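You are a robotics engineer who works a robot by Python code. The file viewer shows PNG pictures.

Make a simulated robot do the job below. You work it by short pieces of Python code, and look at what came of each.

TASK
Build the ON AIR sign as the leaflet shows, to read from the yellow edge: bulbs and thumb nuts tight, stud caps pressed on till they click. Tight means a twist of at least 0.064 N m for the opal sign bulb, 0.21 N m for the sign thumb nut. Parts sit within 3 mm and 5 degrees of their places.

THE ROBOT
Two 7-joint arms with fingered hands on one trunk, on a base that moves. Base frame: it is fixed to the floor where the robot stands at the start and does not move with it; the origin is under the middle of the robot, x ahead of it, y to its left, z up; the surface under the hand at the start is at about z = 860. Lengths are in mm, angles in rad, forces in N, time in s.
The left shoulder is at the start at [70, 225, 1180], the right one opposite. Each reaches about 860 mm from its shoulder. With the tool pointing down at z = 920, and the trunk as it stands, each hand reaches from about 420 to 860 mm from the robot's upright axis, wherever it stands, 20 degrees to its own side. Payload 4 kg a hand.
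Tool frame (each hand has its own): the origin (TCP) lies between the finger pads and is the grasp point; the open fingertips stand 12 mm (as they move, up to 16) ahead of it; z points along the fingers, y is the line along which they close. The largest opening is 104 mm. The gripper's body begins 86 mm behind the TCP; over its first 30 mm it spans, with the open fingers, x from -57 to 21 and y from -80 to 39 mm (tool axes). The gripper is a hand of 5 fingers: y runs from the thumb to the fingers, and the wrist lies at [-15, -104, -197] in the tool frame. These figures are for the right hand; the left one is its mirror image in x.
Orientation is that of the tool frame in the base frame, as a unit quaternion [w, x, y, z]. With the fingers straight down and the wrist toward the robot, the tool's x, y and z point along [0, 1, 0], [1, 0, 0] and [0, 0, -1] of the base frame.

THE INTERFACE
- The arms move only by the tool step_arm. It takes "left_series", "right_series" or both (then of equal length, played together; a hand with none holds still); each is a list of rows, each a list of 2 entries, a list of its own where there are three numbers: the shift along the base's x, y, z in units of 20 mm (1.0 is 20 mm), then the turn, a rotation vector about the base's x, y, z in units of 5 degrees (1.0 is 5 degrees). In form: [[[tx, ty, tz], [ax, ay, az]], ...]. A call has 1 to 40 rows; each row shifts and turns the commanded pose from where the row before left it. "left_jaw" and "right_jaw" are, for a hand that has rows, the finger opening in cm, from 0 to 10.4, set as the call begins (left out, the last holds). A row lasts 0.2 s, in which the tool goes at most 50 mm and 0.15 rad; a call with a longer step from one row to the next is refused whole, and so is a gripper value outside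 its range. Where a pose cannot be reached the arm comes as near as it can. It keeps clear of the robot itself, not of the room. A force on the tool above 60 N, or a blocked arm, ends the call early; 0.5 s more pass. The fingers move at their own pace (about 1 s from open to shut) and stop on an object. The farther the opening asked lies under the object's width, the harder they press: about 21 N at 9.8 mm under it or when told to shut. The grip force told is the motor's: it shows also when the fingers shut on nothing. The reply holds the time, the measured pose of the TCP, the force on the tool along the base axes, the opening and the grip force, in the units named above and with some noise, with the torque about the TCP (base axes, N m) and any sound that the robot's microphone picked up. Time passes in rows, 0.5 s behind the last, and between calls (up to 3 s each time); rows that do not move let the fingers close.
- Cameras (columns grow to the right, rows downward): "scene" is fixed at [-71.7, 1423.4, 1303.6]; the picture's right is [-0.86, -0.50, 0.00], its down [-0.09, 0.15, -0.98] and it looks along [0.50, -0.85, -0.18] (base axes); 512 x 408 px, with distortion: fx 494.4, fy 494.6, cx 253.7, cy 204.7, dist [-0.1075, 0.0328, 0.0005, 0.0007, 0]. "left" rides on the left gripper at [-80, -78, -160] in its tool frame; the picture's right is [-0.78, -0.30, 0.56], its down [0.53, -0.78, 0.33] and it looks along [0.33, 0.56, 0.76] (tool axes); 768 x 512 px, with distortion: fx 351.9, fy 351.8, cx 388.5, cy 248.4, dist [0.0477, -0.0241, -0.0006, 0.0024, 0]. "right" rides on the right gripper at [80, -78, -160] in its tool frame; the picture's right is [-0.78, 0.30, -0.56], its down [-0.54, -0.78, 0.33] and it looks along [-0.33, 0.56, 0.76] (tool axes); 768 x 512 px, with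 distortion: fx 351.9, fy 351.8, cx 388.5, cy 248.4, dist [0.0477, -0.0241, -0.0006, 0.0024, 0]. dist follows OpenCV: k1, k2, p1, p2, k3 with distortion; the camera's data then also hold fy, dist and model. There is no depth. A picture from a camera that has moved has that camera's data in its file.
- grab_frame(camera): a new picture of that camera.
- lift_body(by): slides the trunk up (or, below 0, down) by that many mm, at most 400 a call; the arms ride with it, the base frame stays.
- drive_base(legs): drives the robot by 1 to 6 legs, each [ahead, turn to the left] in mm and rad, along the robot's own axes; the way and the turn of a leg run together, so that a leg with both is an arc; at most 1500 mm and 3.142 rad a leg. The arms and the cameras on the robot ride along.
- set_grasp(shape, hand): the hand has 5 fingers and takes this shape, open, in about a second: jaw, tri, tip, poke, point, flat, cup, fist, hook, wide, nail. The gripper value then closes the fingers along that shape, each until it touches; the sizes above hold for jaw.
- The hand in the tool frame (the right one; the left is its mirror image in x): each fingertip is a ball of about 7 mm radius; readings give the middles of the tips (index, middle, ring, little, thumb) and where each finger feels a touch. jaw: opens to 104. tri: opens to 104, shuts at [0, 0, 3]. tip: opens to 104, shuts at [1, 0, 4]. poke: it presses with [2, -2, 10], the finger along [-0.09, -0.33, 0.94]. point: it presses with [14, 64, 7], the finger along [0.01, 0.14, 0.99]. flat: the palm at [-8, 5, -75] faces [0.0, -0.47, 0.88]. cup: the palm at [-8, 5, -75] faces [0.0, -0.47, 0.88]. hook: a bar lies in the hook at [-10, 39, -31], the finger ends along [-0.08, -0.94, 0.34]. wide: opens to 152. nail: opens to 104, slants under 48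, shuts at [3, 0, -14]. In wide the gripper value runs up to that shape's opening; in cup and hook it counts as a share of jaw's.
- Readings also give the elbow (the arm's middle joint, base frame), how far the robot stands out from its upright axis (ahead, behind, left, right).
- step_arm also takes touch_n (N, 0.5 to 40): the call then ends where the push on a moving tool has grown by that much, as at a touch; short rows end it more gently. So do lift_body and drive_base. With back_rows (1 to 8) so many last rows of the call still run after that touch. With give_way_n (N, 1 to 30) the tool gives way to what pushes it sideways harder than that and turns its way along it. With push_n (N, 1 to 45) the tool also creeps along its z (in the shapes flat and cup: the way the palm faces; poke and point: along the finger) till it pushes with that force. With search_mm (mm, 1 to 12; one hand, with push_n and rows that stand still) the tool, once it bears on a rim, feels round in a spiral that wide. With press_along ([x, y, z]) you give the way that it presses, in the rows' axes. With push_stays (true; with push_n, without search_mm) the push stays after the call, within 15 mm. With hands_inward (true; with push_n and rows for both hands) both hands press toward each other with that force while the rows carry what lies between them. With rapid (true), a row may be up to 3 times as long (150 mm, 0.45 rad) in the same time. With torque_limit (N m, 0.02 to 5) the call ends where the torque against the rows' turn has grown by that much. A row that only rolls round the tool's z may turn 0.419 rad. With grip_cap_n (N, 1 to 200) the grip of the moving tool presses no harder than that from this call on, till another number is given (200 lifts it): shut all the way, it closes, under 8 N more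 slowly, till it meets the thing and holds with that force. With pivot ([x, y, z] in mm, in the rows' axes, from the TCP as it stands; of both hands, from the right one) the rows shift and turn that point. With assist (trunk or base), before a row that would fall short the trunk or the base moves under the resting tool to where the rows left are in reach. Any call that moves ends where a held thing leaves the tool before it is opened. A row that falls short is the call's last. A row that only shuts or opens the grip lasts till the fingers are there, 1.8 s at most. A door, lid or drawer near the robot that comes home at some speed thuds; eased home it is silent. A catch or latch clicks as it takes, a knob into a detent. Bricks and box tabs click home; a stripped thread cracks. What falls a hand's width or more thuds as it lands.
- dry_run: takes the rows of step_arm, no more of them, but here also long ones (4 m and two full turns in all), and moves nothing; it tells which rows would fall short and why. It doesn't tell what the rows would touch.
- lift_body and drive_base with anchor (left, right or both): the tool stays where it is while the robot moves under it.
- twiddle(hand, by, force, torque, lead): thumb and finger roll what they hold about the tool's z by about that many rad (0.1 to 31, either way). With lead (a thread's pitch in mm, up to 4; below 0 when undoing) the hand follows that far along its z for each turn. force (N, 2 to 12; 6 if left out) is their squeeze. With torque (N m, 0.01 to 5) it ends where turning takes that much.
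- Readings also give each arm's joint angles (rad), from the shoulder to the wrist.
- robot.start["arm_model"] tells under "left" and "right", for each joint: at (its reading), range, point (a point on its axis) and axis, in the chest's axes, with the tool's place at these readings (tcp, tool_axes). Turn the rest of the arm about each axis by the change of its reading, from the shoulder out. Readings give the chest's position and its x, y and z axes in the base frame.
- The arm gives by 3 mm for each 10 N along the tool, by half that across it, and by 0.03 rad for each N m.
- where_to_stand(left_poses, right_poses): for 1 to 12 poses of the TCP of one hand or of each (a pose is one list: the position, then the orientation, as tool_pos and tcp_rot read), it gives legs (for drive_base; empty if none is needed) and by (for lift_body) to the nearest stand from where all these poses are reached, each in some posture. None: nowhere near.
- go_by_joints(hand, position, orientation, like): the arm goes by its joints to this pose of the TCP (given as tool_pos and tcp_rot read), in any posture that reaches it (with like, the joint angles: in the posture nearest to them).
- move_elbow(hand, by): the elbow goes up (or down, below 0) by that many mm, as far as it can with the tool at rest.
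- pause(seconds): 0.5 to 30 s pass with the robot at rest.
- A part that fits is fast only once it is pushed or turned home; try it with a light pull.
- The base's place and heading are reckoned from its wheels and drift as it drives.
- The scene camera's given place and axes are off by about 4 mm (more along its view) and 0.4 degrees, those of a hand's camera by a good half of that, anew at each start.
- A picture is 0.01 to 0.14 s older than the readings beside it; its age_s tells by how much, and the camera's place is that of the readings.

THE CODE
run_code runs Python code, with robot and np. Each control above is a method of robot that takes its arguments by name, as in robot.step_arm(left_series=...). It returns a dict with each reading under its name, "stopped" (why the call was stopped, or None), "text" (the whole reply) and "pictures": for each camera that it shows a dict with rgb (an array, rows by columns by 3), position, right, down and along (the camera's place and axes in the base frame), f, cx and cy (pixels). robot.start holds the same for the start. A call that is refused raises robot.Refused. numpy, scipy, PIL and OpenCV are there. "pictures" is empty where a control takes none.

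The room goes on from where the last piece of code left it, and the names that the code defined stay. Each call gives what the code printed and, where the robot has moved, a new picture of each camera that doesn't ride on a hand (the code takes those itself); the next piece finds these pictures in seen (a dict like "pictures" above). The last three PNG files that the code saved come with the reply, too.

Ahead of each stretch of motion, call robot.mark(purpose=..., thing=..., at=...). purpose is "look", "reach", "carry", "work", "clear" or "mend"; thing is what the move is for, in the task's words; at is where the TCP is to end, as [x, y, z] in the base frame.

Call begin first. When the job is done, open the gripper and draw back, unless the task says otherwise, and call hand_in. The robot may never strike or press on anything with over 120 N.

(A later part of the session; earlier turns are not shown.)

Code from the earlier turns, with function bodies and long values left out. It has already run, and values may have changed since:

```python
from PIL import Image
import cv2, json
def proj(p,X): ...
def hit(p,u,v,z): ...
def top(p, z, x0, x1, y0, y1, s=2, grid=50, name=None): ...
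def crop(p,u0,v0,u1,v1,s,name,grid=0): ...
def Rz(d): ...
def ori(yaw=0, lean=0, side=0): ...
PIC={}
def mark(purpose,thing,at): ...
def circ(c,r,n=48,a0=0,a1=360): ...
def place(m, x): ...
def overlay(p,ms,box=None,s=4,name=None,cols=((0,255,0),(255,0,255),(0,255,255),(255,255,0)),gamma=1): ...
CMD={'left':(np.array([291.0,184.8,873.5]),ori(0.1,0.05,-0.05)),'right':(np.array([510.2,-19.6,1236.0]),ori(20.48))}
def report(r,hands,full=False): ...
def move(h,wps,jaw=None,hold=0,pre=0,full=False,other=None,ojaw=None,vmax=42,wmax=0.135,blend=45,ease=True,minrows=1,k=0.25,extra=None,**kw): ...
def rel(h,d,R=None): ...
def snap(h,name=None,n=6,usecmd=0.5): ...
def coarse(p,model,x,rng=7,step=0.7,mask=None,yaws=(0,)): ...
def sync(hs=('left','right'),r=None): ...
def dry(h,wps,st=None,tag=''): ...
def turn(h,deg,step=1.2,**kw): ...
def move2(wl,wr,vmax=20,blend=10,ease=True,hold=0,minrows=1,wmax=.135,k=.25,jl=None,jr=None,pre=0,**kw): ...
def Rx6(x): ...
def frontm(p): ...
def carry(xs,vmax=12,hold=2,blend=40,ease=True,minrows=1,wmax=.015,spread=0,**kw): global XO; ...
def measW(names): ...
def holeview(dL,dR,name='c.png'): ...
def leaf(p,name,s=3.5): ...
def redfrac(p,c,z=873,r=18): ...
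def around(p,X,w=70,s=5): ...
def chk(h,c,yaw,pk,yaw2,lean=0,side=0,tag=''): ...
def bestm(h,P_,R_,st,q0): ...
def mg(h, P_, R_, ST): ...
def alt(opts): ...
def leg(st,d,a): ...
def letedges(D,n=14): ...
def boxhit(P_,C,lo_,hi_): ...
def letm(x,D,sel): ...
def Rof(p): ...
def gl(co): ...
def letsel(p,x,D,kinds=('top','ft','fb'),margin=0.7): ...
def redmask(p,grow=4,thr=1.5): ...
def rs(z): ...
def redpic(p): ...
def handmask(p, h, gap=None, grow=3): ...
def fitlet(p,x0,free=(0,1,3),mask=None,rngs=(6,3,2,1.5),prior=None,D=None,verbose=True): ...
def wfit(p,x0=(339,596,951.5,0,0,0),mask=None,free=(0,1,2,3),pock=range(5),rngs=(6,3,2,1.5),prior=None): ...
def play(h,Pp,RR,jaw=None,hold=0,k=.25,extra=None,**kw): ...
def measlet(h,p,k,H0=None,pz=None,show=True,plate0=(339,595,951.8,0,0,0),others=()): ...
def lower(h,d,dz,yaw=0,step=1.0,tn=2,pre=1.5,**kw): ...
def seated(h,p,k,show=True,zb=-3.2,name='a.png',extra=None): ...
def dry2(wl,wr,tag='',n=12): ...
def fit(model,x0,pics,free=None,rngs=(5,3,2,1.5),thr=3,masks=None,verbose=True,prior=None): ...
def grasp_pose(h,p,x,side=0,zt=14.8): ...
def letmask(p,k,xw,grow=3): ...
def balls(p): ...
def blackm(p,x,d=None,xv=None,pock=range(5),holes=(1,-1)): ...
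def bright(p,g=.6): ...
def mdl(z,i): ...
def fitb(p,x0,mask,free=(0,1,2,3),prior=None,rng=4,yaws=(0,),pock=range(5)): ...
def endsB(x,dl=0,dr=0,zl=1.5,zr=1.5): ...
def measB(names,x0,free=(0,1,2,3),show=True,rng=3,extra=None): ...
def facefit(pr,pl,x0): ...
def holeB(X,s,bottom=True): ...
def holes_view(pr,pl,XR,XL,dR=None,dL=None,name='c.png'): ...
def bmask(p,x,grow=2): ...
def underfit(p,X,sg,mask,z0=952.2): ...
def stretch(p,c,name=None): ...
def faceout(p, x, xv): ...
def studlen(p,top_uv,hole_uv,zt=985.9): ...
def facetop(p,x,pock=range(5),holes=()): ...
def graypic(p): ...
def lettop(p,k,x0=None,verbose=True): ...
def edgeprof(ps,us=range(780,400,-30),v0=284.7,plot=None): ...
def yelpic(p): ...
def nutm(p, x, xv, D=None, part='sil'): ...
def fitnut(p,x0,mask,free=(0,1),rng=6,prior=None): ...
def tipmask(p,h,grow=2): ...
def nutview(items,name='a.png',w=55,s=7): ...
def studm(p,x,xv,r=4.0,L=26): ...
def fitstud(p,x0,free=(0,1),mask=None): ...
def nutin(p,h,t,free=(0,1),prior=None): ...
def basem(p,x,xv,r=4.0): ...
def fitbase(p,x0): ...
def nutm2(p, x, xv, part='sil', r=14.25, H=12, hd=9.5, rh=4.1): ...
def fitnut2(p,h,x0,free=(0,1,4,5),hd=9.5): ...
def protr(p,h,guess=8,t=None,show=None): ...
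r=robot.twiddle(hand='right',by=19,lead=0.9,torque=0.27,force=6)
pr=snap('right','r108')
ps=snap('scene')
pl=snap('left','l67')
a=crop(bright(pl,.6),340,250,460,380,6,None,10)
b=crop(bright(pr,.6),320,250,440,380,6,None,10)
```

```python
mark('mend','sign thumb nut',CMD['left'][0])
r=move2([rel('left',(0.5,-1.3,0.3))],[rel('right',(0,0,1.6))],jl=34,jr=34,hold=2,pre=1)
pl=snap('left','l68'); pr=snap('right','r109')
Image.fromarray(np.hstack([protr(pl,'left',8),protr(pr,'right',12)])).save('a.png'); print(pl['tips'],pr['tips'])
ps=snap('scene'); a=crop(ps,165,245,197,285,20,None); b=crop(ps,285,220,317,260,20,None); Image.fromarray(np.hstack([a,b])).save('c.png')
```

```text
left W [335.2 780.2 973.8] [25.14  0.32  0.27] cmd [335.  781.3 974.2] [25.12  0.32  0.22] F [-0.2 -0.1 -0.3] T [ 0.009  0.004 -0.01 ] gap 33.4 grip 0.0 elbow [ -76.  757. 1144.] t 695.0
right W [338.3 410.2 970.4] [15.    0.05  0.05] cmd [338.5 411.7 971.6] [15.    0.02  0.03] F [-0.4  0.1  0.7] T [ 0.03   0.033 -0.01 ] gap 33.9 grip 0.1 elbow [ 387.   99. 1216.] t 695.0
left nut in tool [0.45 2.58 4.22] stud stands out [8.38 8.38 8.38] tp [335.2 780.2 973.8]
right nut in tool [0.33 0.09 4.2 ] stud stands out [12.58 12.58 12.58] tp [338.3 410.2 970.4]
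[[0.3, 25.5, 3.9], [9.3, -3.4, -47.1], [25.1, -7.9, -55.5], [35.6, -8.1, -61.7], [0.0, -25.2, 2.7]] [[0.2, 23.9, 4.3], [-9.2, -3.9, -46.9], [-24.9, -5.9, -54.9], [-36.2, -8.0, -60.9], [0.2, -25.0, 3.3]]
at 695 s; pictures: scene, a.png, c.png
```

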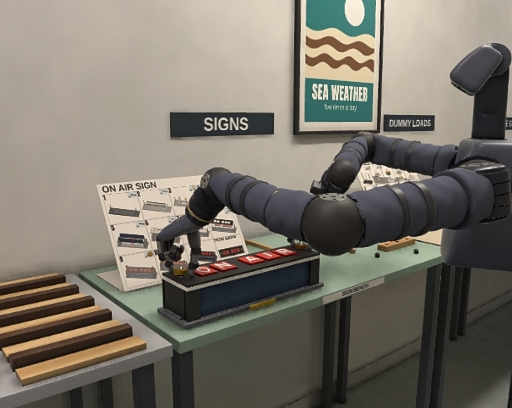

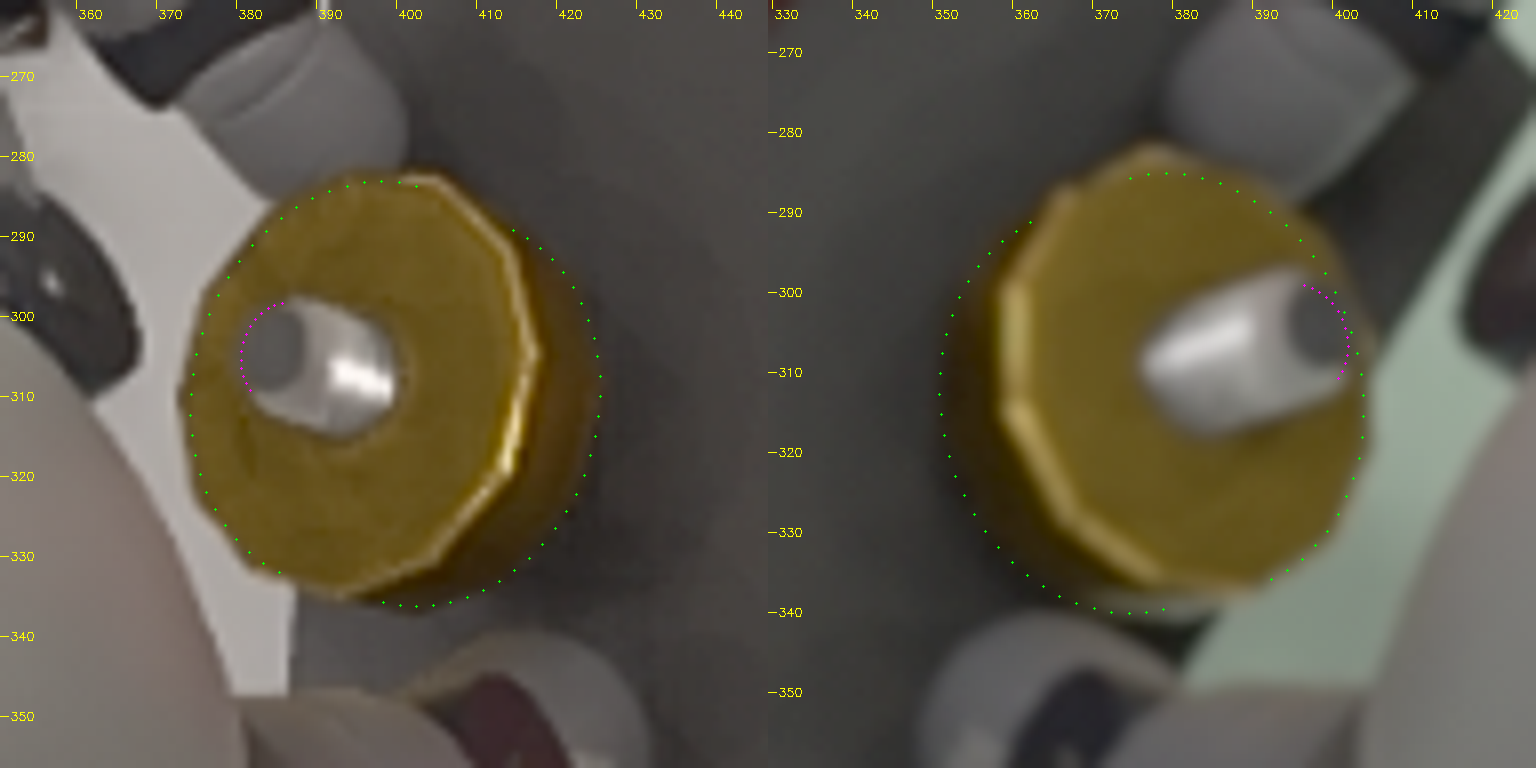

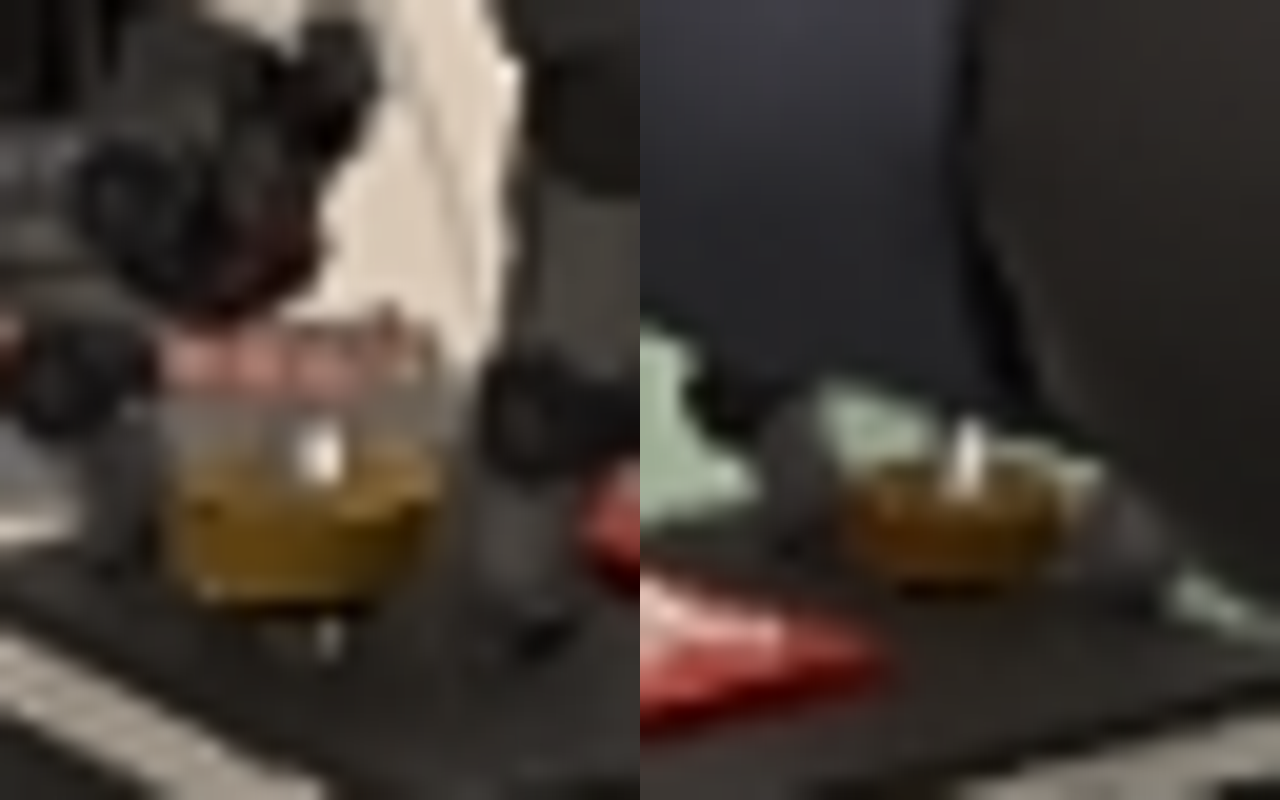

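```python
P_,R_=CMD['right']
dry('right',[(P_,Rz(-30)@R_),(P_,Rz(-60)@R_),(P_,Rz(-90)@R_)])
mark('work','sign thumb nut',P_+[0,0,1])
r=move('right',[rel('right',(0,0,1.0))],jaw=0,grip_cap_n=20,hold=5,k=0)
print(r['right_fingertips'])
p1=snap('right','r110',n=2)
r=turn('right',50,step=3,torque_limit=0.28,k=0); print(r['right_fingertips'],r['right_joint_angles'] if 'right_joint_angles' in r else '')
p2=snap('right','r111',n=2)
a=crop(bright(p1,.6),320,250,440,380,6,None,10); b=crop(bright(p2,.6),320,250,440,380,6,None,10); Image.fromarray(np.hstack([a,b])).save('a.png')
```

```text
right every row is in reach
   right_touch: [[0.2, 14.2, 4.2], -, -, -, [-1.7, -15.0, 2.0]]
right W [337.3 410.9 970.4] [14.98 -0.09  0.07] cmd [338.5 411.7 972.6] [15.    0.02  0.03] F [ 1.6 -4.4  2.1] T [-0.115  0.021  0.04 ] gap 18.2 grip 19.6 elbow [ 387.   99. 1216.] t 696.7
[[0.1, 14.6, 3.9], [-9.4, -2.2, -53.7], [-24.8, -7.5, -62.2], [-36.1, -7.7, -67.8], [-1.5, -16.9, 2.9]]
  (far from the command: [ 7.3 -6.3 -1.5] [ 0.13 -0.04 -0.12] )
   right_touch: [[1.7, 3.8, 1.0], -, -, -, [-2.7, -7.4, -23.5]]
right W [346.1 405.6 972.1] [-35.12  -0.02   0.16] cmd [345.7 405.4 971.1] [-35.12  -0.02   0.16] F [ 14.6 -10.8   2.9] T [0.13  0.081 0.02 ] gap 4.1 grip 20.3 elbow [ 351.  176. 1260.] t 700.5
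[[3.0, 3.7, 3.0], [-8.0, -0.9, -58.4], [-25.5, -3.5, -65.8], [-36.4, -5.4, -71.2], [-4.4, 10.8, -5.7]]
at 701 s; pictures: scene, a.png
```

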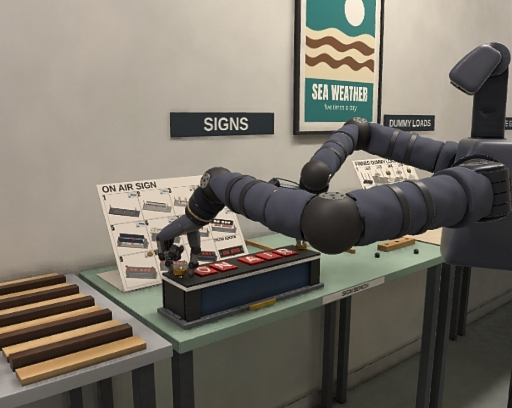

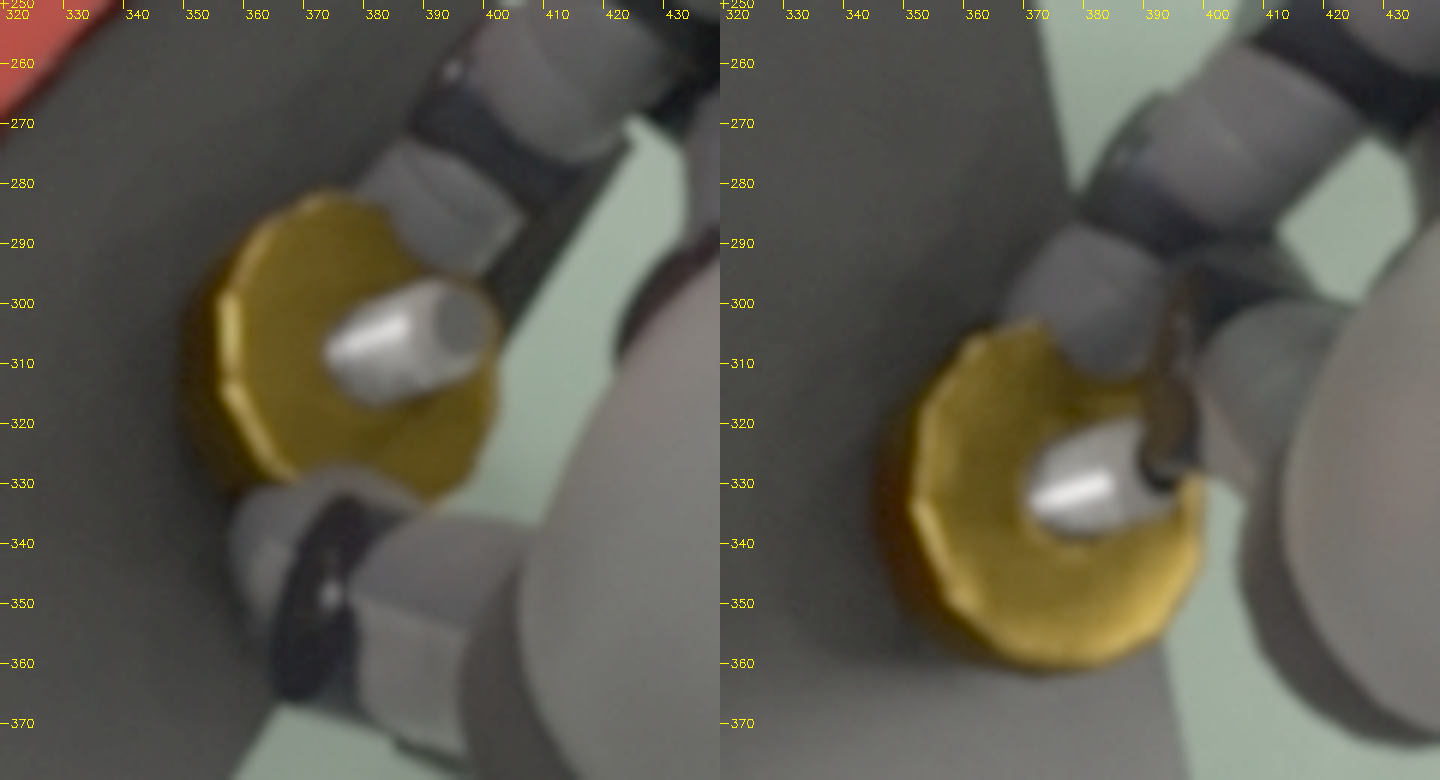

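```python
p3=snap('right','r112',n=4); crop(bright(p3,.6),290,220,490,400,6,'a.png',10)
ps2=snap('scene'); a=crop(ps,270,215,330,290,12,None); b=crop(ps2,270,215,330,290,12,None); Image.fromarray(np.hstack([a,b])).save('c.png')
print(r['text'])
```

```text
clock: 700.5
left_tool_pos: [590.9, 608.8, 973.5]
left_tcp_rot: [-0.001, 0.678, 0.735, 0.004]
left_contact_force: [-0.3, -0.2, -0.3]
left_ft_torque: [0.03, -0.03, -0.04]
left_finger_gap: 33.2
left_gripper_force: 0.1
left_shape: tip
left_fingertips: [[0.3, 25.5, 3.9], [9.3, -3.4, -47.1], [25.1, -7.9, -55.5], [35.6, -8.1, -61.7], [0.0, -25.2, 2.7]]
left_joint angles: [1.424, 0.906, -1.361, 1.499, 1.124, -1.101, 0.588]
left_elbow: [193.4, 730.7, 1143.7]
right_tool_pos: [466.4, 255.6, 970.1]
right_tcp_rot: [0.0, 0.955, 0.295, 0.002]
right_contact_force: [9.9, -15.2, 2.9]
right_ft_torque: [0.15, 0.03, 0.02]
right_finger_gap: 4.1
right_gripper_force: 20.3
right_shape: tip
right_fingertips: [[3.0, 3.7, 3.0], [-8.0, -0.9, -58.4], [-25.5, -3.5, -65.8], [-36.4, -5.4, -71.2], [-4.4, 10.8, -5.7]]
right_touch: [[1.7, 3.8, 1.0], -, -, -, [-2.7, -7.4, -23.5]]
right_joint angles: [1.852, 0.103, -1.89, 1.689, -1.641, 1.824, -0.522]
right_elbow: [391.0, 39.0, 1260.0]
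right joints allow a turn about the tool's z of: [4.014, -2.094]
trunk travel left (down, up): [-667.0, 273.0]
robot x, y, heading: [-26.3, 223.0, 0.138]
stands out: [710.0, 270.0, 542.0, 308.0]
chest position: [-23.0, 220.1, 1172.4]
chest axes: [[0.9906, 0.137, -0.0011], [-0.137, 0.9906, 0.0025], [0.0014, -0.0023, 1.0]]
at 701 s; pictures: a.png, c.png
```

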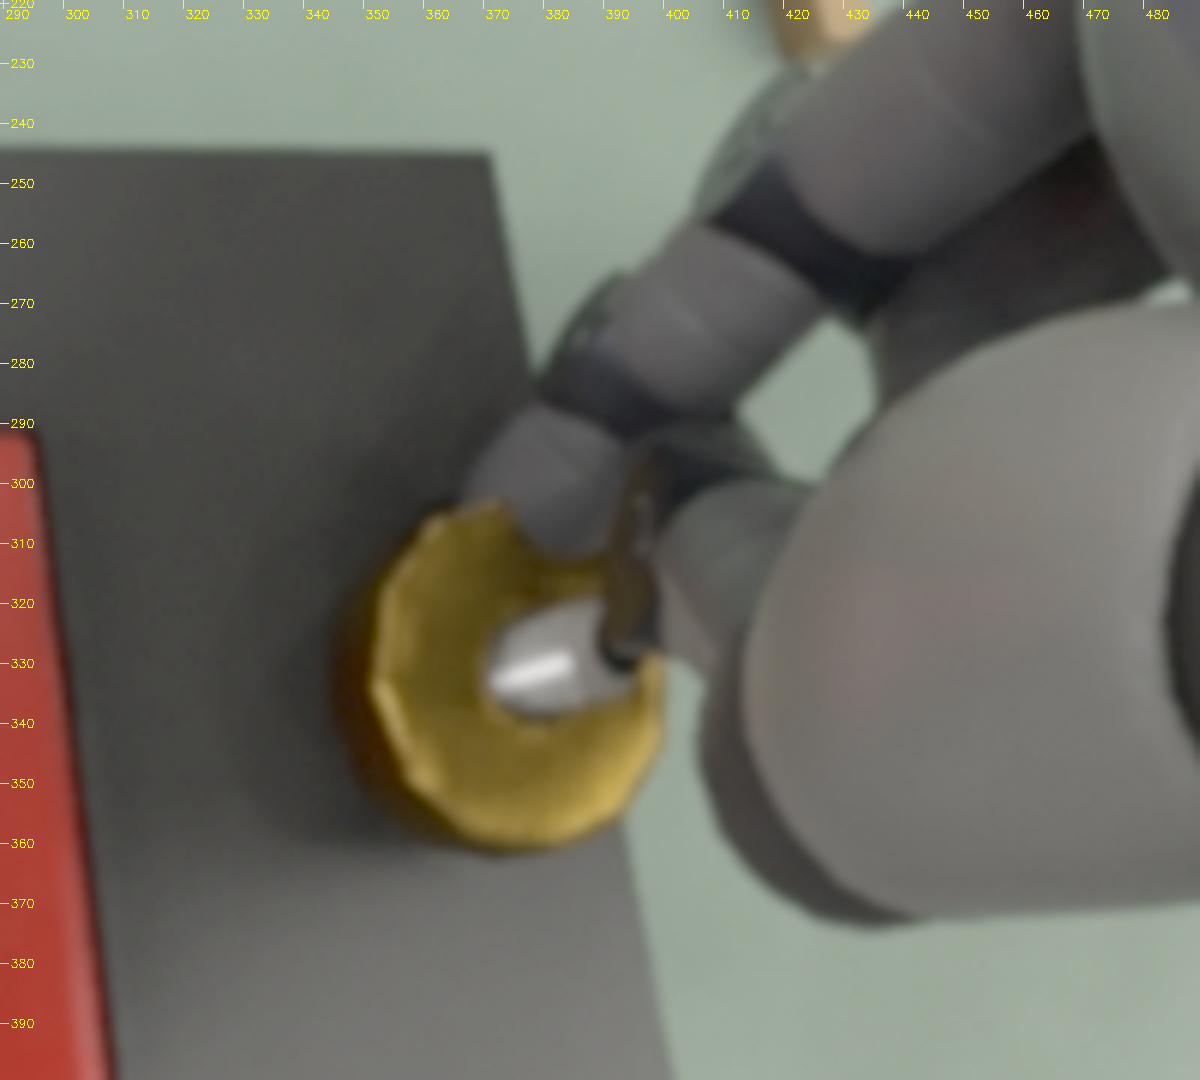

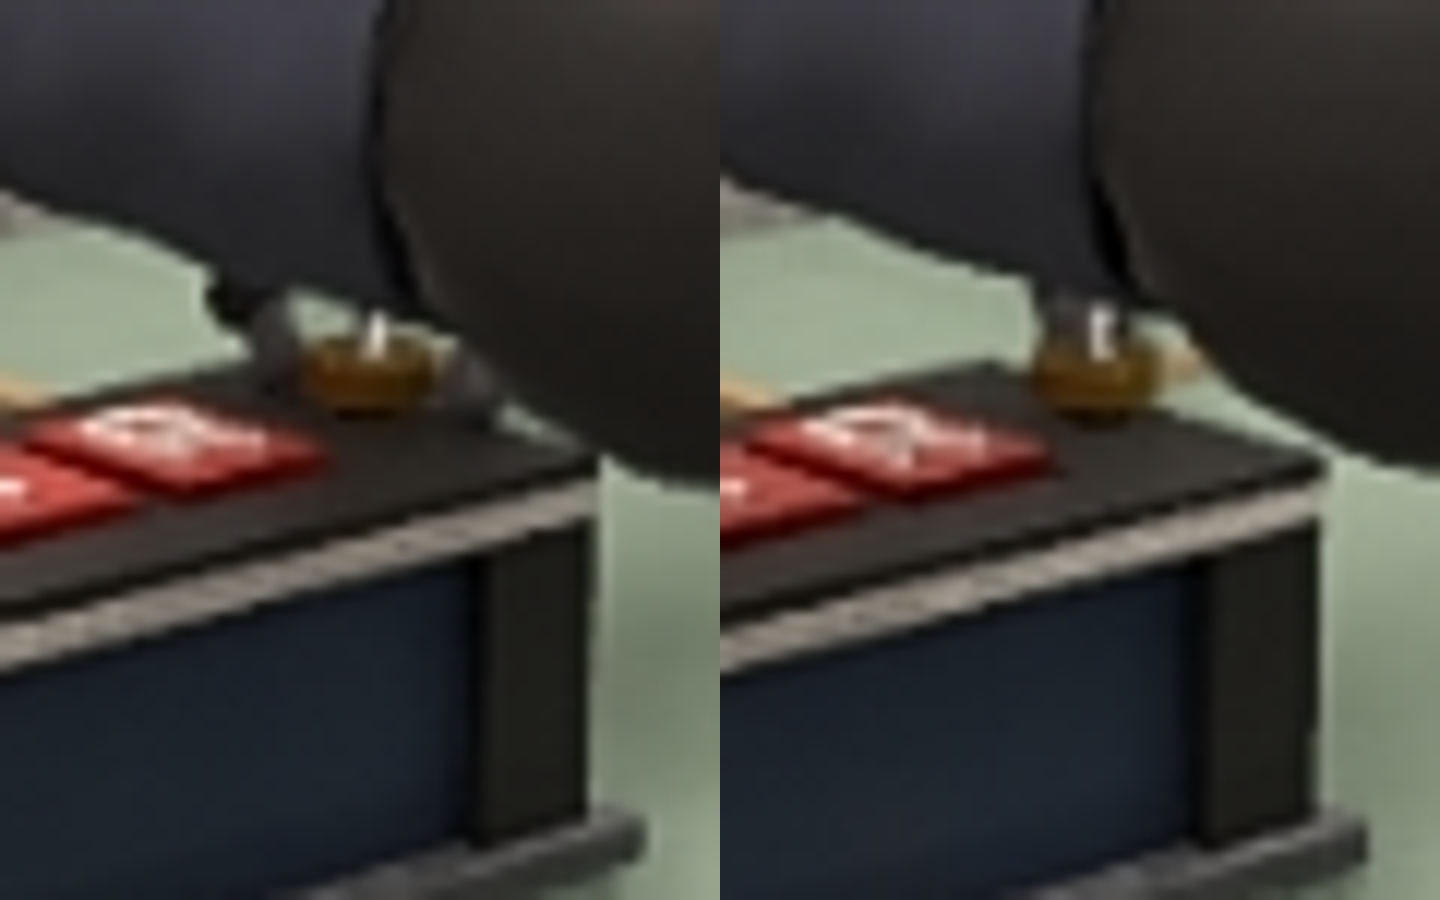

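```python
P_,R_=CMD['right']; yd=R_[:,1]
mark('mend','sign thumb nut',P_+yd*5+[0,0,24])
Pp=np.array([P_+yd*5+[0,0,1],P_+yd*10+[0,0,3],P_+yd*13+[0,0,7],P_+yd*14+[0,0,13],P_+yd*14+[0,0,20],P_+yd*14+[0,0,24]])
r=play('right',Pp,np.array([R_]*len(Pp)),grip_cap_n=3,k=0); sync(('right',),r=r); print(r['right_fingertips'])
pr=snap('right','r113'); crop(bright(pr,.6),290,220,490,400,6,'a.png',10)
ps2=snap('scene'); crop(ps2,150,230,340,340,8,'c.png');
```

```text
(far from the command: [-2.1  3.1  8.8] [-0.24  0.39  0.21] )
   stopped in row 6 (right hand): the held thing left the tool; the commanded pose is now the measured one
right W [350.  404.6 982.4] [-34.91  -0.21  -0.26] cmd [349.4 404.5 981.7] [-34.91  -0.21  -0.26] F [ 0.4 -0.9 -0.4] T [-0.011  0.028  0.   ] gap 0.8 grip 4.0 elbow [ 354.  173. 1266.] t 702.0
[[1.8, 1.0, 1.6], [-8.0, -3.2, -54.8], [-24.4, -5.7, -62.9], [-35.7, -7.2, -67.2], [-5.3, 3.5, -1.0]]
at 702 s; pictures: scene, a.png, c.png
```

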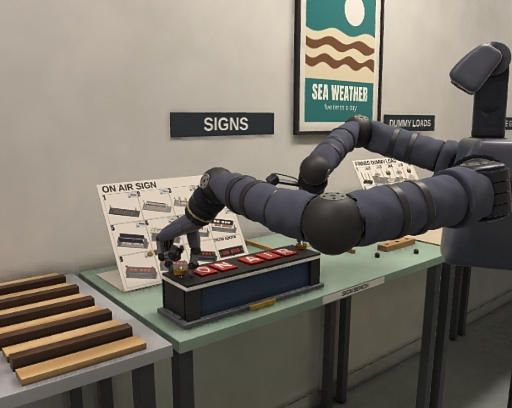

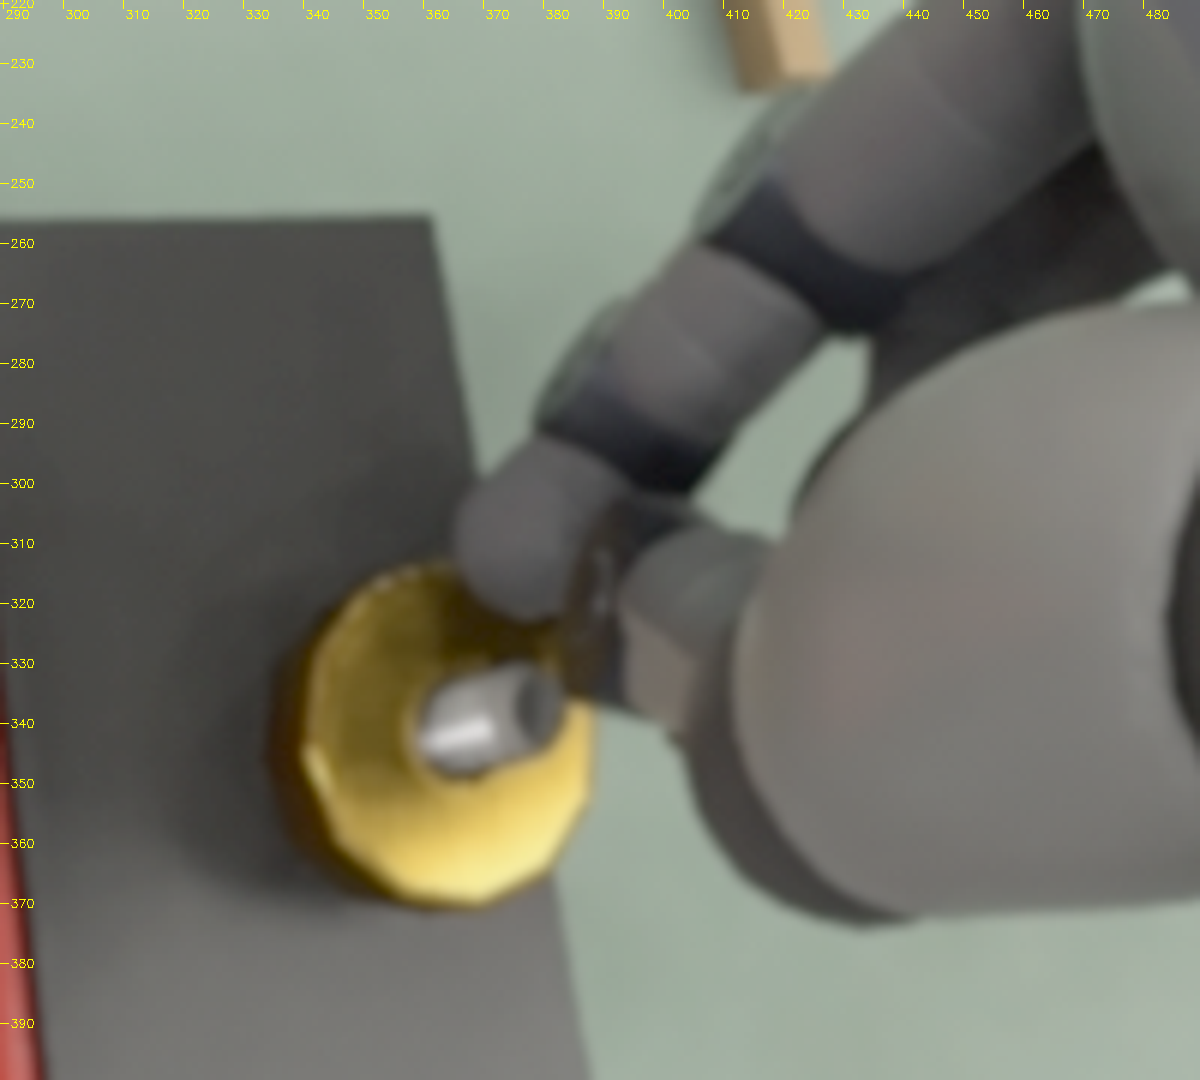

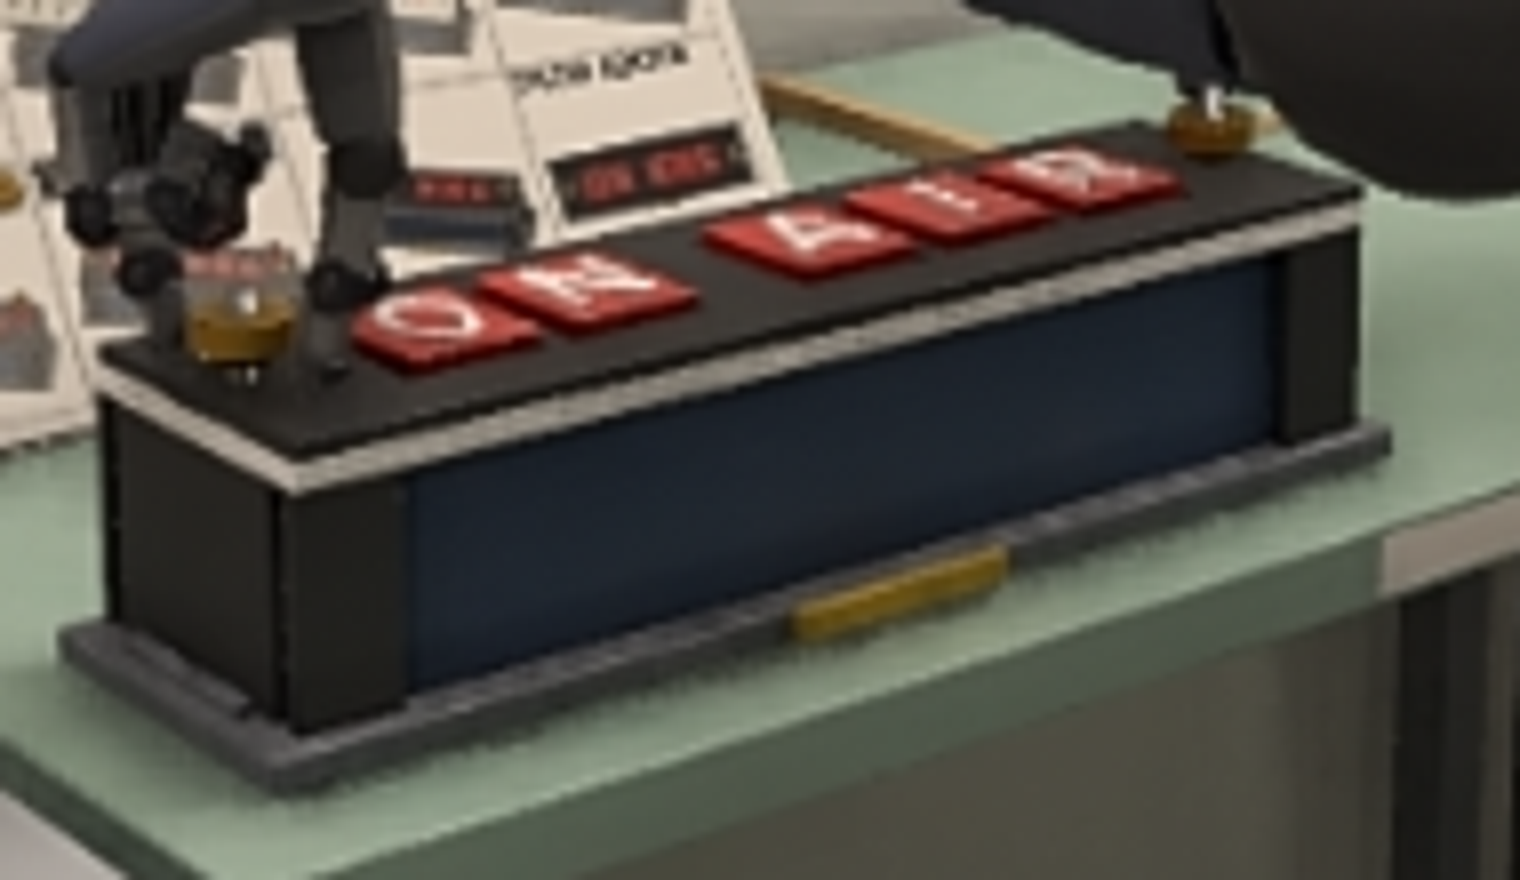

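```python
ims=[]
for nm,z in (('r106',976.5),('r107',973),('r108',972),('r109',972),('r110',972),('r112',972),('r113',972),('l66',976.5),('l68',976.5)):
    p=PIC[nm]; q=yelpic(p); y=q['rgb'][...,0]>120
    box=np.zeros_like(y); box[270:380,330:435]=1; ys,xs=np.nonzero(y&box); c=hit(p,xs.mean(),ys.mean(),z-3)
    im=top(bright(p,.6),z,c[0]-22,c[0]+22,c[1]-22,c[1]+22,s=9,grid=0).copy(); cv2.putText(im,nm,(5,20),0,.7,(255,255,0),2); ims.append(im[:396,:396])
ims+= [np.zeros_like(ims[0])]*3
Image.fromarray(np.vstack([np.hstack(ims[i:i+4]) for i in (0,4,8)])).save('a.png')
```

```text
at 702 s; pictures: a.png
```

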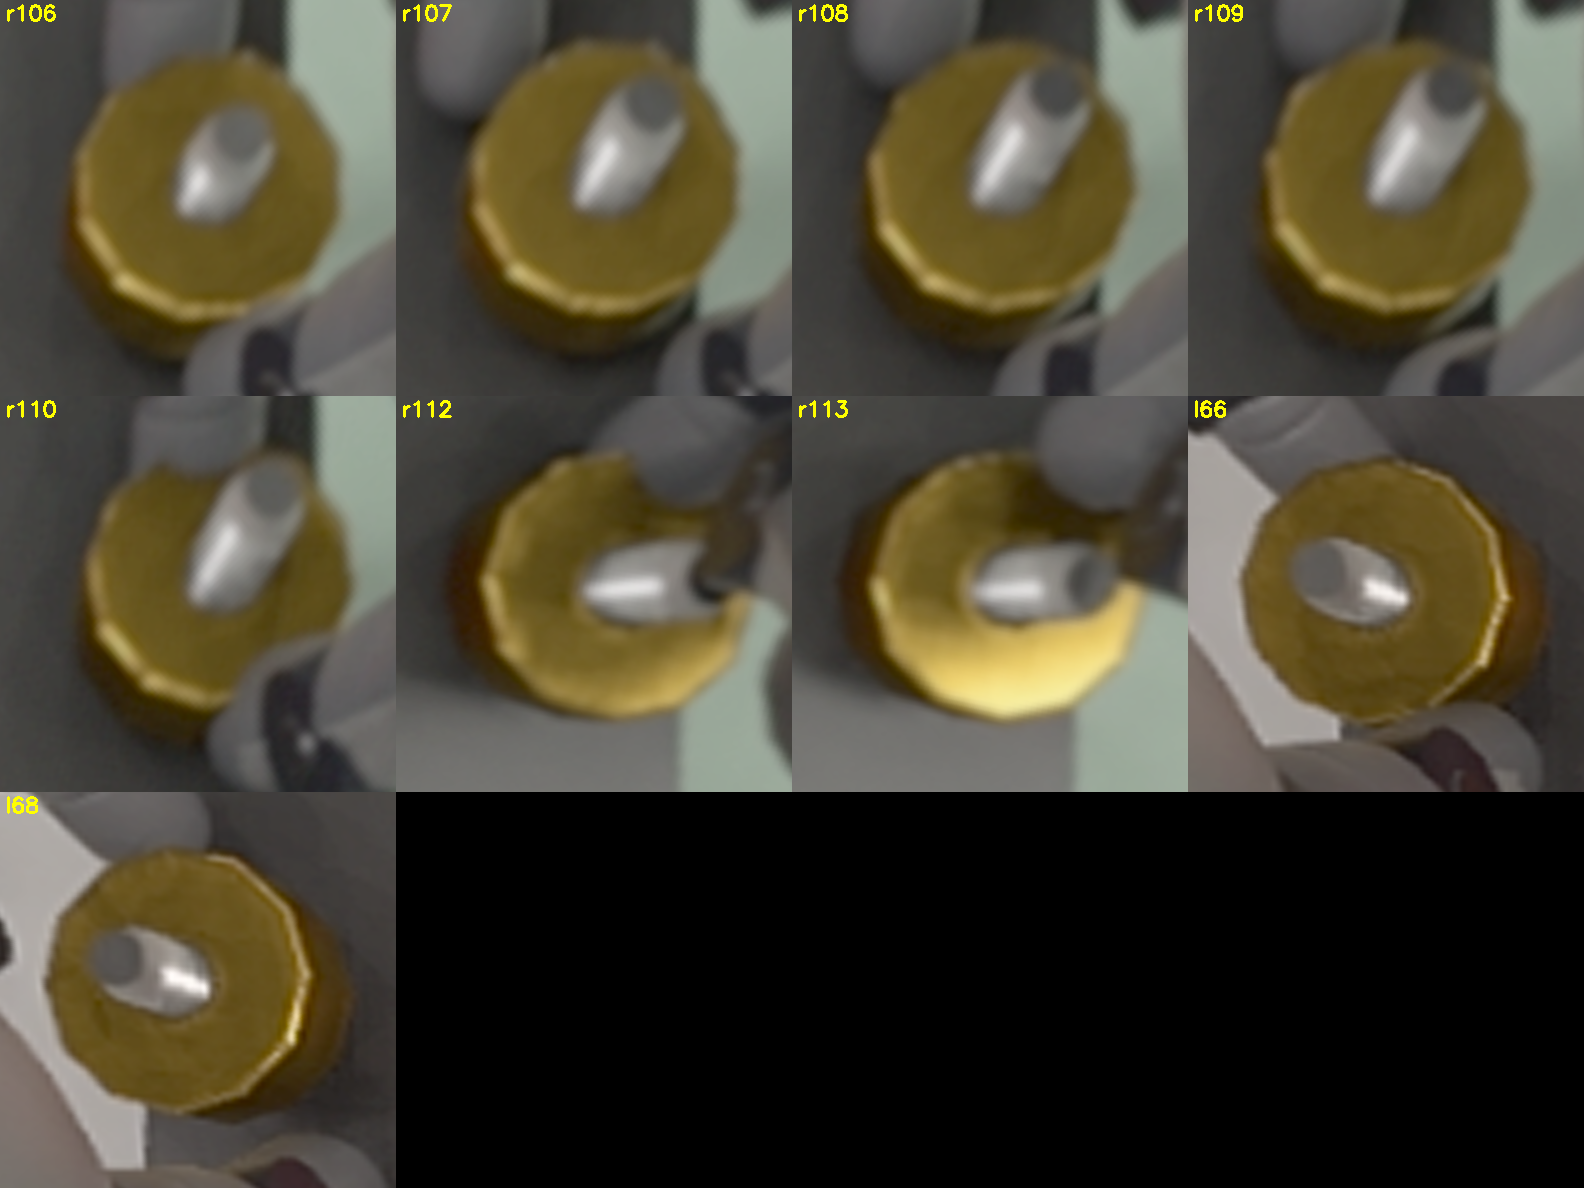

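```python
cands=[]
for nm,p in PIC.items():
    if 'tp' not in p or 'rgb' not in p: continue
    for k,X in enumerate((np.array([492.4,341.5,867]),np.array([717.7,-121,867]))):
        uv=proj(p,X)[0]
        if not np.isfinite(uv).all() or not(25<uv[0]<743 and 25<uv[1]<487): continue
        d=X-p['position']; D=np.linalg.norm(d); el=np.degrees(np.arcsin(-d[2]/D)); zc=d@p['along']
        if zc<=0: continue
        u,v=uv.astype(int); c=p['rgb'][v-12:v+12,u-12:u+12].astype(float); y=((c[...,0]-c[...,2])/(c[...,0]+c[...,2]+15)>.35).sum()
        if y>30 and el<42: cands.append((round(el,1),round(D),round(zc),nm,k,u,v,y))
cands.sort(key=lambda c:-(np.cos(np.radians(c[0]))/c[2]))
for c in cands[:14]: print(c)
ims=[]
for c in cands[:12]:
    p=PIC[c[3]]; w=int(352*26/c[2]*1.2); u,v=c[5],c[6]
    im=crop(bright(p,.7),u-w,v-w,u+w,v+w,190/w,None); im=cv2.resize(im,(380,380)); cv2.putText(im,f'{c[3]} {c[0]}',(5,20),0,.6,(255,255,0),2); ims.append(im)
while len(ims)%4: ims.append(np.zeros_like(ims[0]))
Image.fromarray(np.vstack([np.hstack(ims[i:i+4]) for i in range(0,len(ims),4)])).save('a.png')
```

```text
(np.float64(24.7), 422, 334, 'r47', 1, np.int64(665), np.int64(217), np.int64(450))
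(np.float64(30.8), 352, 323, 'r89', 1, np.int64(464), np.int64(113), np.int64(529))
(np.float64(31.2), 352, 324, 'r88', 1, np.int64(460), np.int64(114), np.int64(522))
(np.float64(24.6), 403, 363, 'l3', 0, np.int64(219), np.int64(215), np.int64(341))
(np.float64(27.6), 433, 354, 'r48', 1, np.int64(642), np.int64(232), np.int64(463))
(np.float64(24.7), 403, 363, 'l4', 0, np.int64(219), np.int64(212), np.int64(362))
(np.float64(34.2), 365, 342, 'r90', 1, np.int64(450), np.int64(134), np.int64(501))
(np.float64(30.0), 425, 359, 'r46', 1, np.int64(615), np.int64(232), np.int64(361))
(np.float64(35.1), 366, 345, 'r87', 1, np.int64(443), np.int64(137), np.int64(505))
(np.float64(19.3), 538, 406, 'r52', 1, np.int64(699), np.int64(198), np.int64(345))
(np.float64(20.9), 475, 412, 'r86', 1, np.int64(592), np.int64(211), np.int64(360))
(np.float64(41.2), 380, 334, 'l13', 0, np.int64(285), np.int64(409), np.int64(554))
(np.float64(21.1), 477, 415, 'r85', 1, np.int64(587), np.int64(205), np.int64(344))
(np.float64(40.4), 356, 349, 'r16', 0, np.int64(453), np.int64(223), np.int64(64))
at 702 s; pictures: a.png
```

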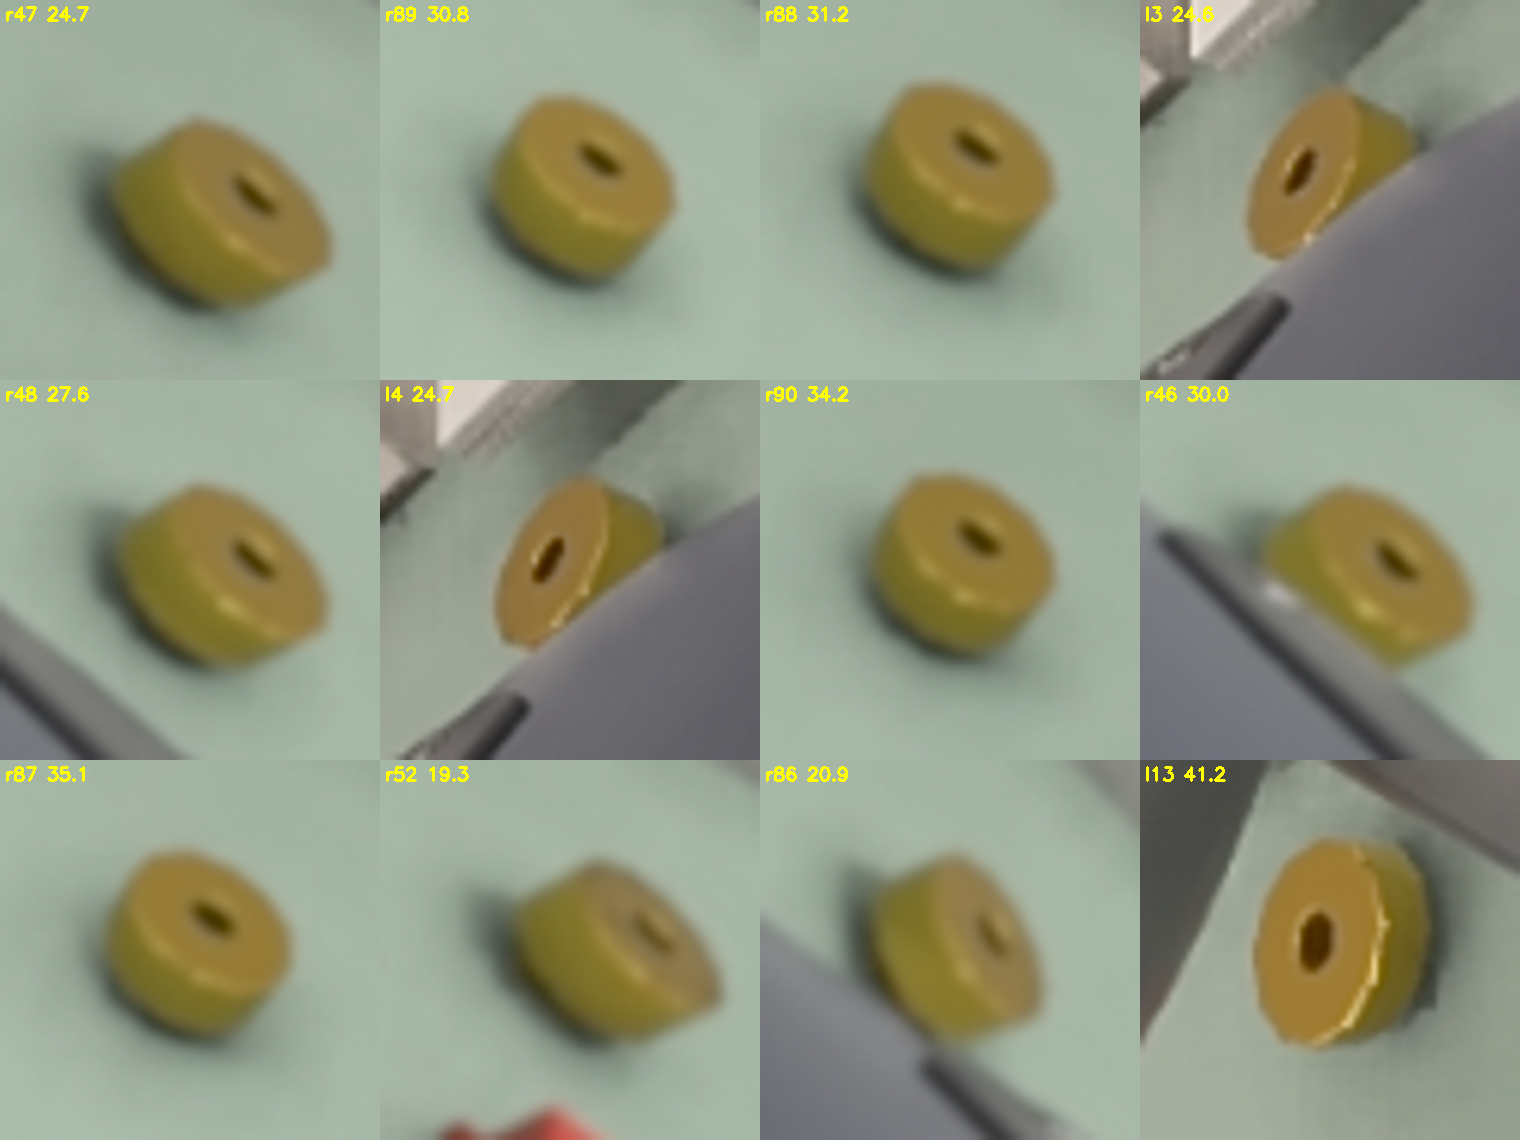

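```python
P_,R_=CMD['right']; NR=np.array([338.3,412.2])
mark('mend','sign thumb nut',np.r_[NR,1012])
r=move2([rel('left',(1.35,-0.65,2.3),ori(25))],[(P_+[0,0,14],R_),(P_+[-2,1,26],Rz(12)@R_),(np.r_[NR,1012],ori(25))],vmax=12,blend=8)
r=robot.set_grasp(shape='tri',hand='right'); report(r,['right']); print(r['right_fingertips'])
pr=snap('right','r114'); pl=snap('left','l69')
a=crop(bright(pr,.6),290,230,450,390,5,None,10); b=protr(pl,'left',8,t=(0,0,4.2)); Image.fromarray(np.hstack([a[:768],b])).save('a.png')
```

```text
left W [337.3 780.6 976.8] [25.02 -0.09  0.04] cmd [336.8 780.8 976.4] [25.   -0.02  0.01] F [0.2 0.2 0.1] T [ 0.009  0.004 -0.02 ] gap 33.2 grip 0.0 elbow [ -73.  754. 1147.] t 704.7
right W [ 337.   412.5 1012.6] [25.28 -0.25 -0.12] cmd [ 338.   412.3 1012.1] [25.07 -0.06 -0.03] F [ 0.3 -0.3  0. ] T [-0.012 -0.026  0.   ] gap 0.0 grip 3.9 elbow [ 372.   79. 1293.] t 704.7
right W [ 337.   412.5 1012.5] [25.17 -0.27 -0.09] cmd [ 338.   412.3 1012.1] [25.07 -0.06 -0.03] F [-0.1 -0.4 -1.4] T [ 0.004 -0.009 -0.03 ] gap 94.7 grip 0.0 elbow [ 372.   79. 1293.] t 705.6
[[7.2, 56.3, 3.0], [-9.3, 50.9, 3.9], [-25.2, -7.4, -56.1], [-36.0, -8.4, -61.8], [0.0, -57.6, 2.4]]
left nut in tool [0.53 0.88 4.2 ] stud stands out [7.38 7.38 7.38] tp [337.  780.7 976.4]
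at 706 s; pictures: scene, a.png
```

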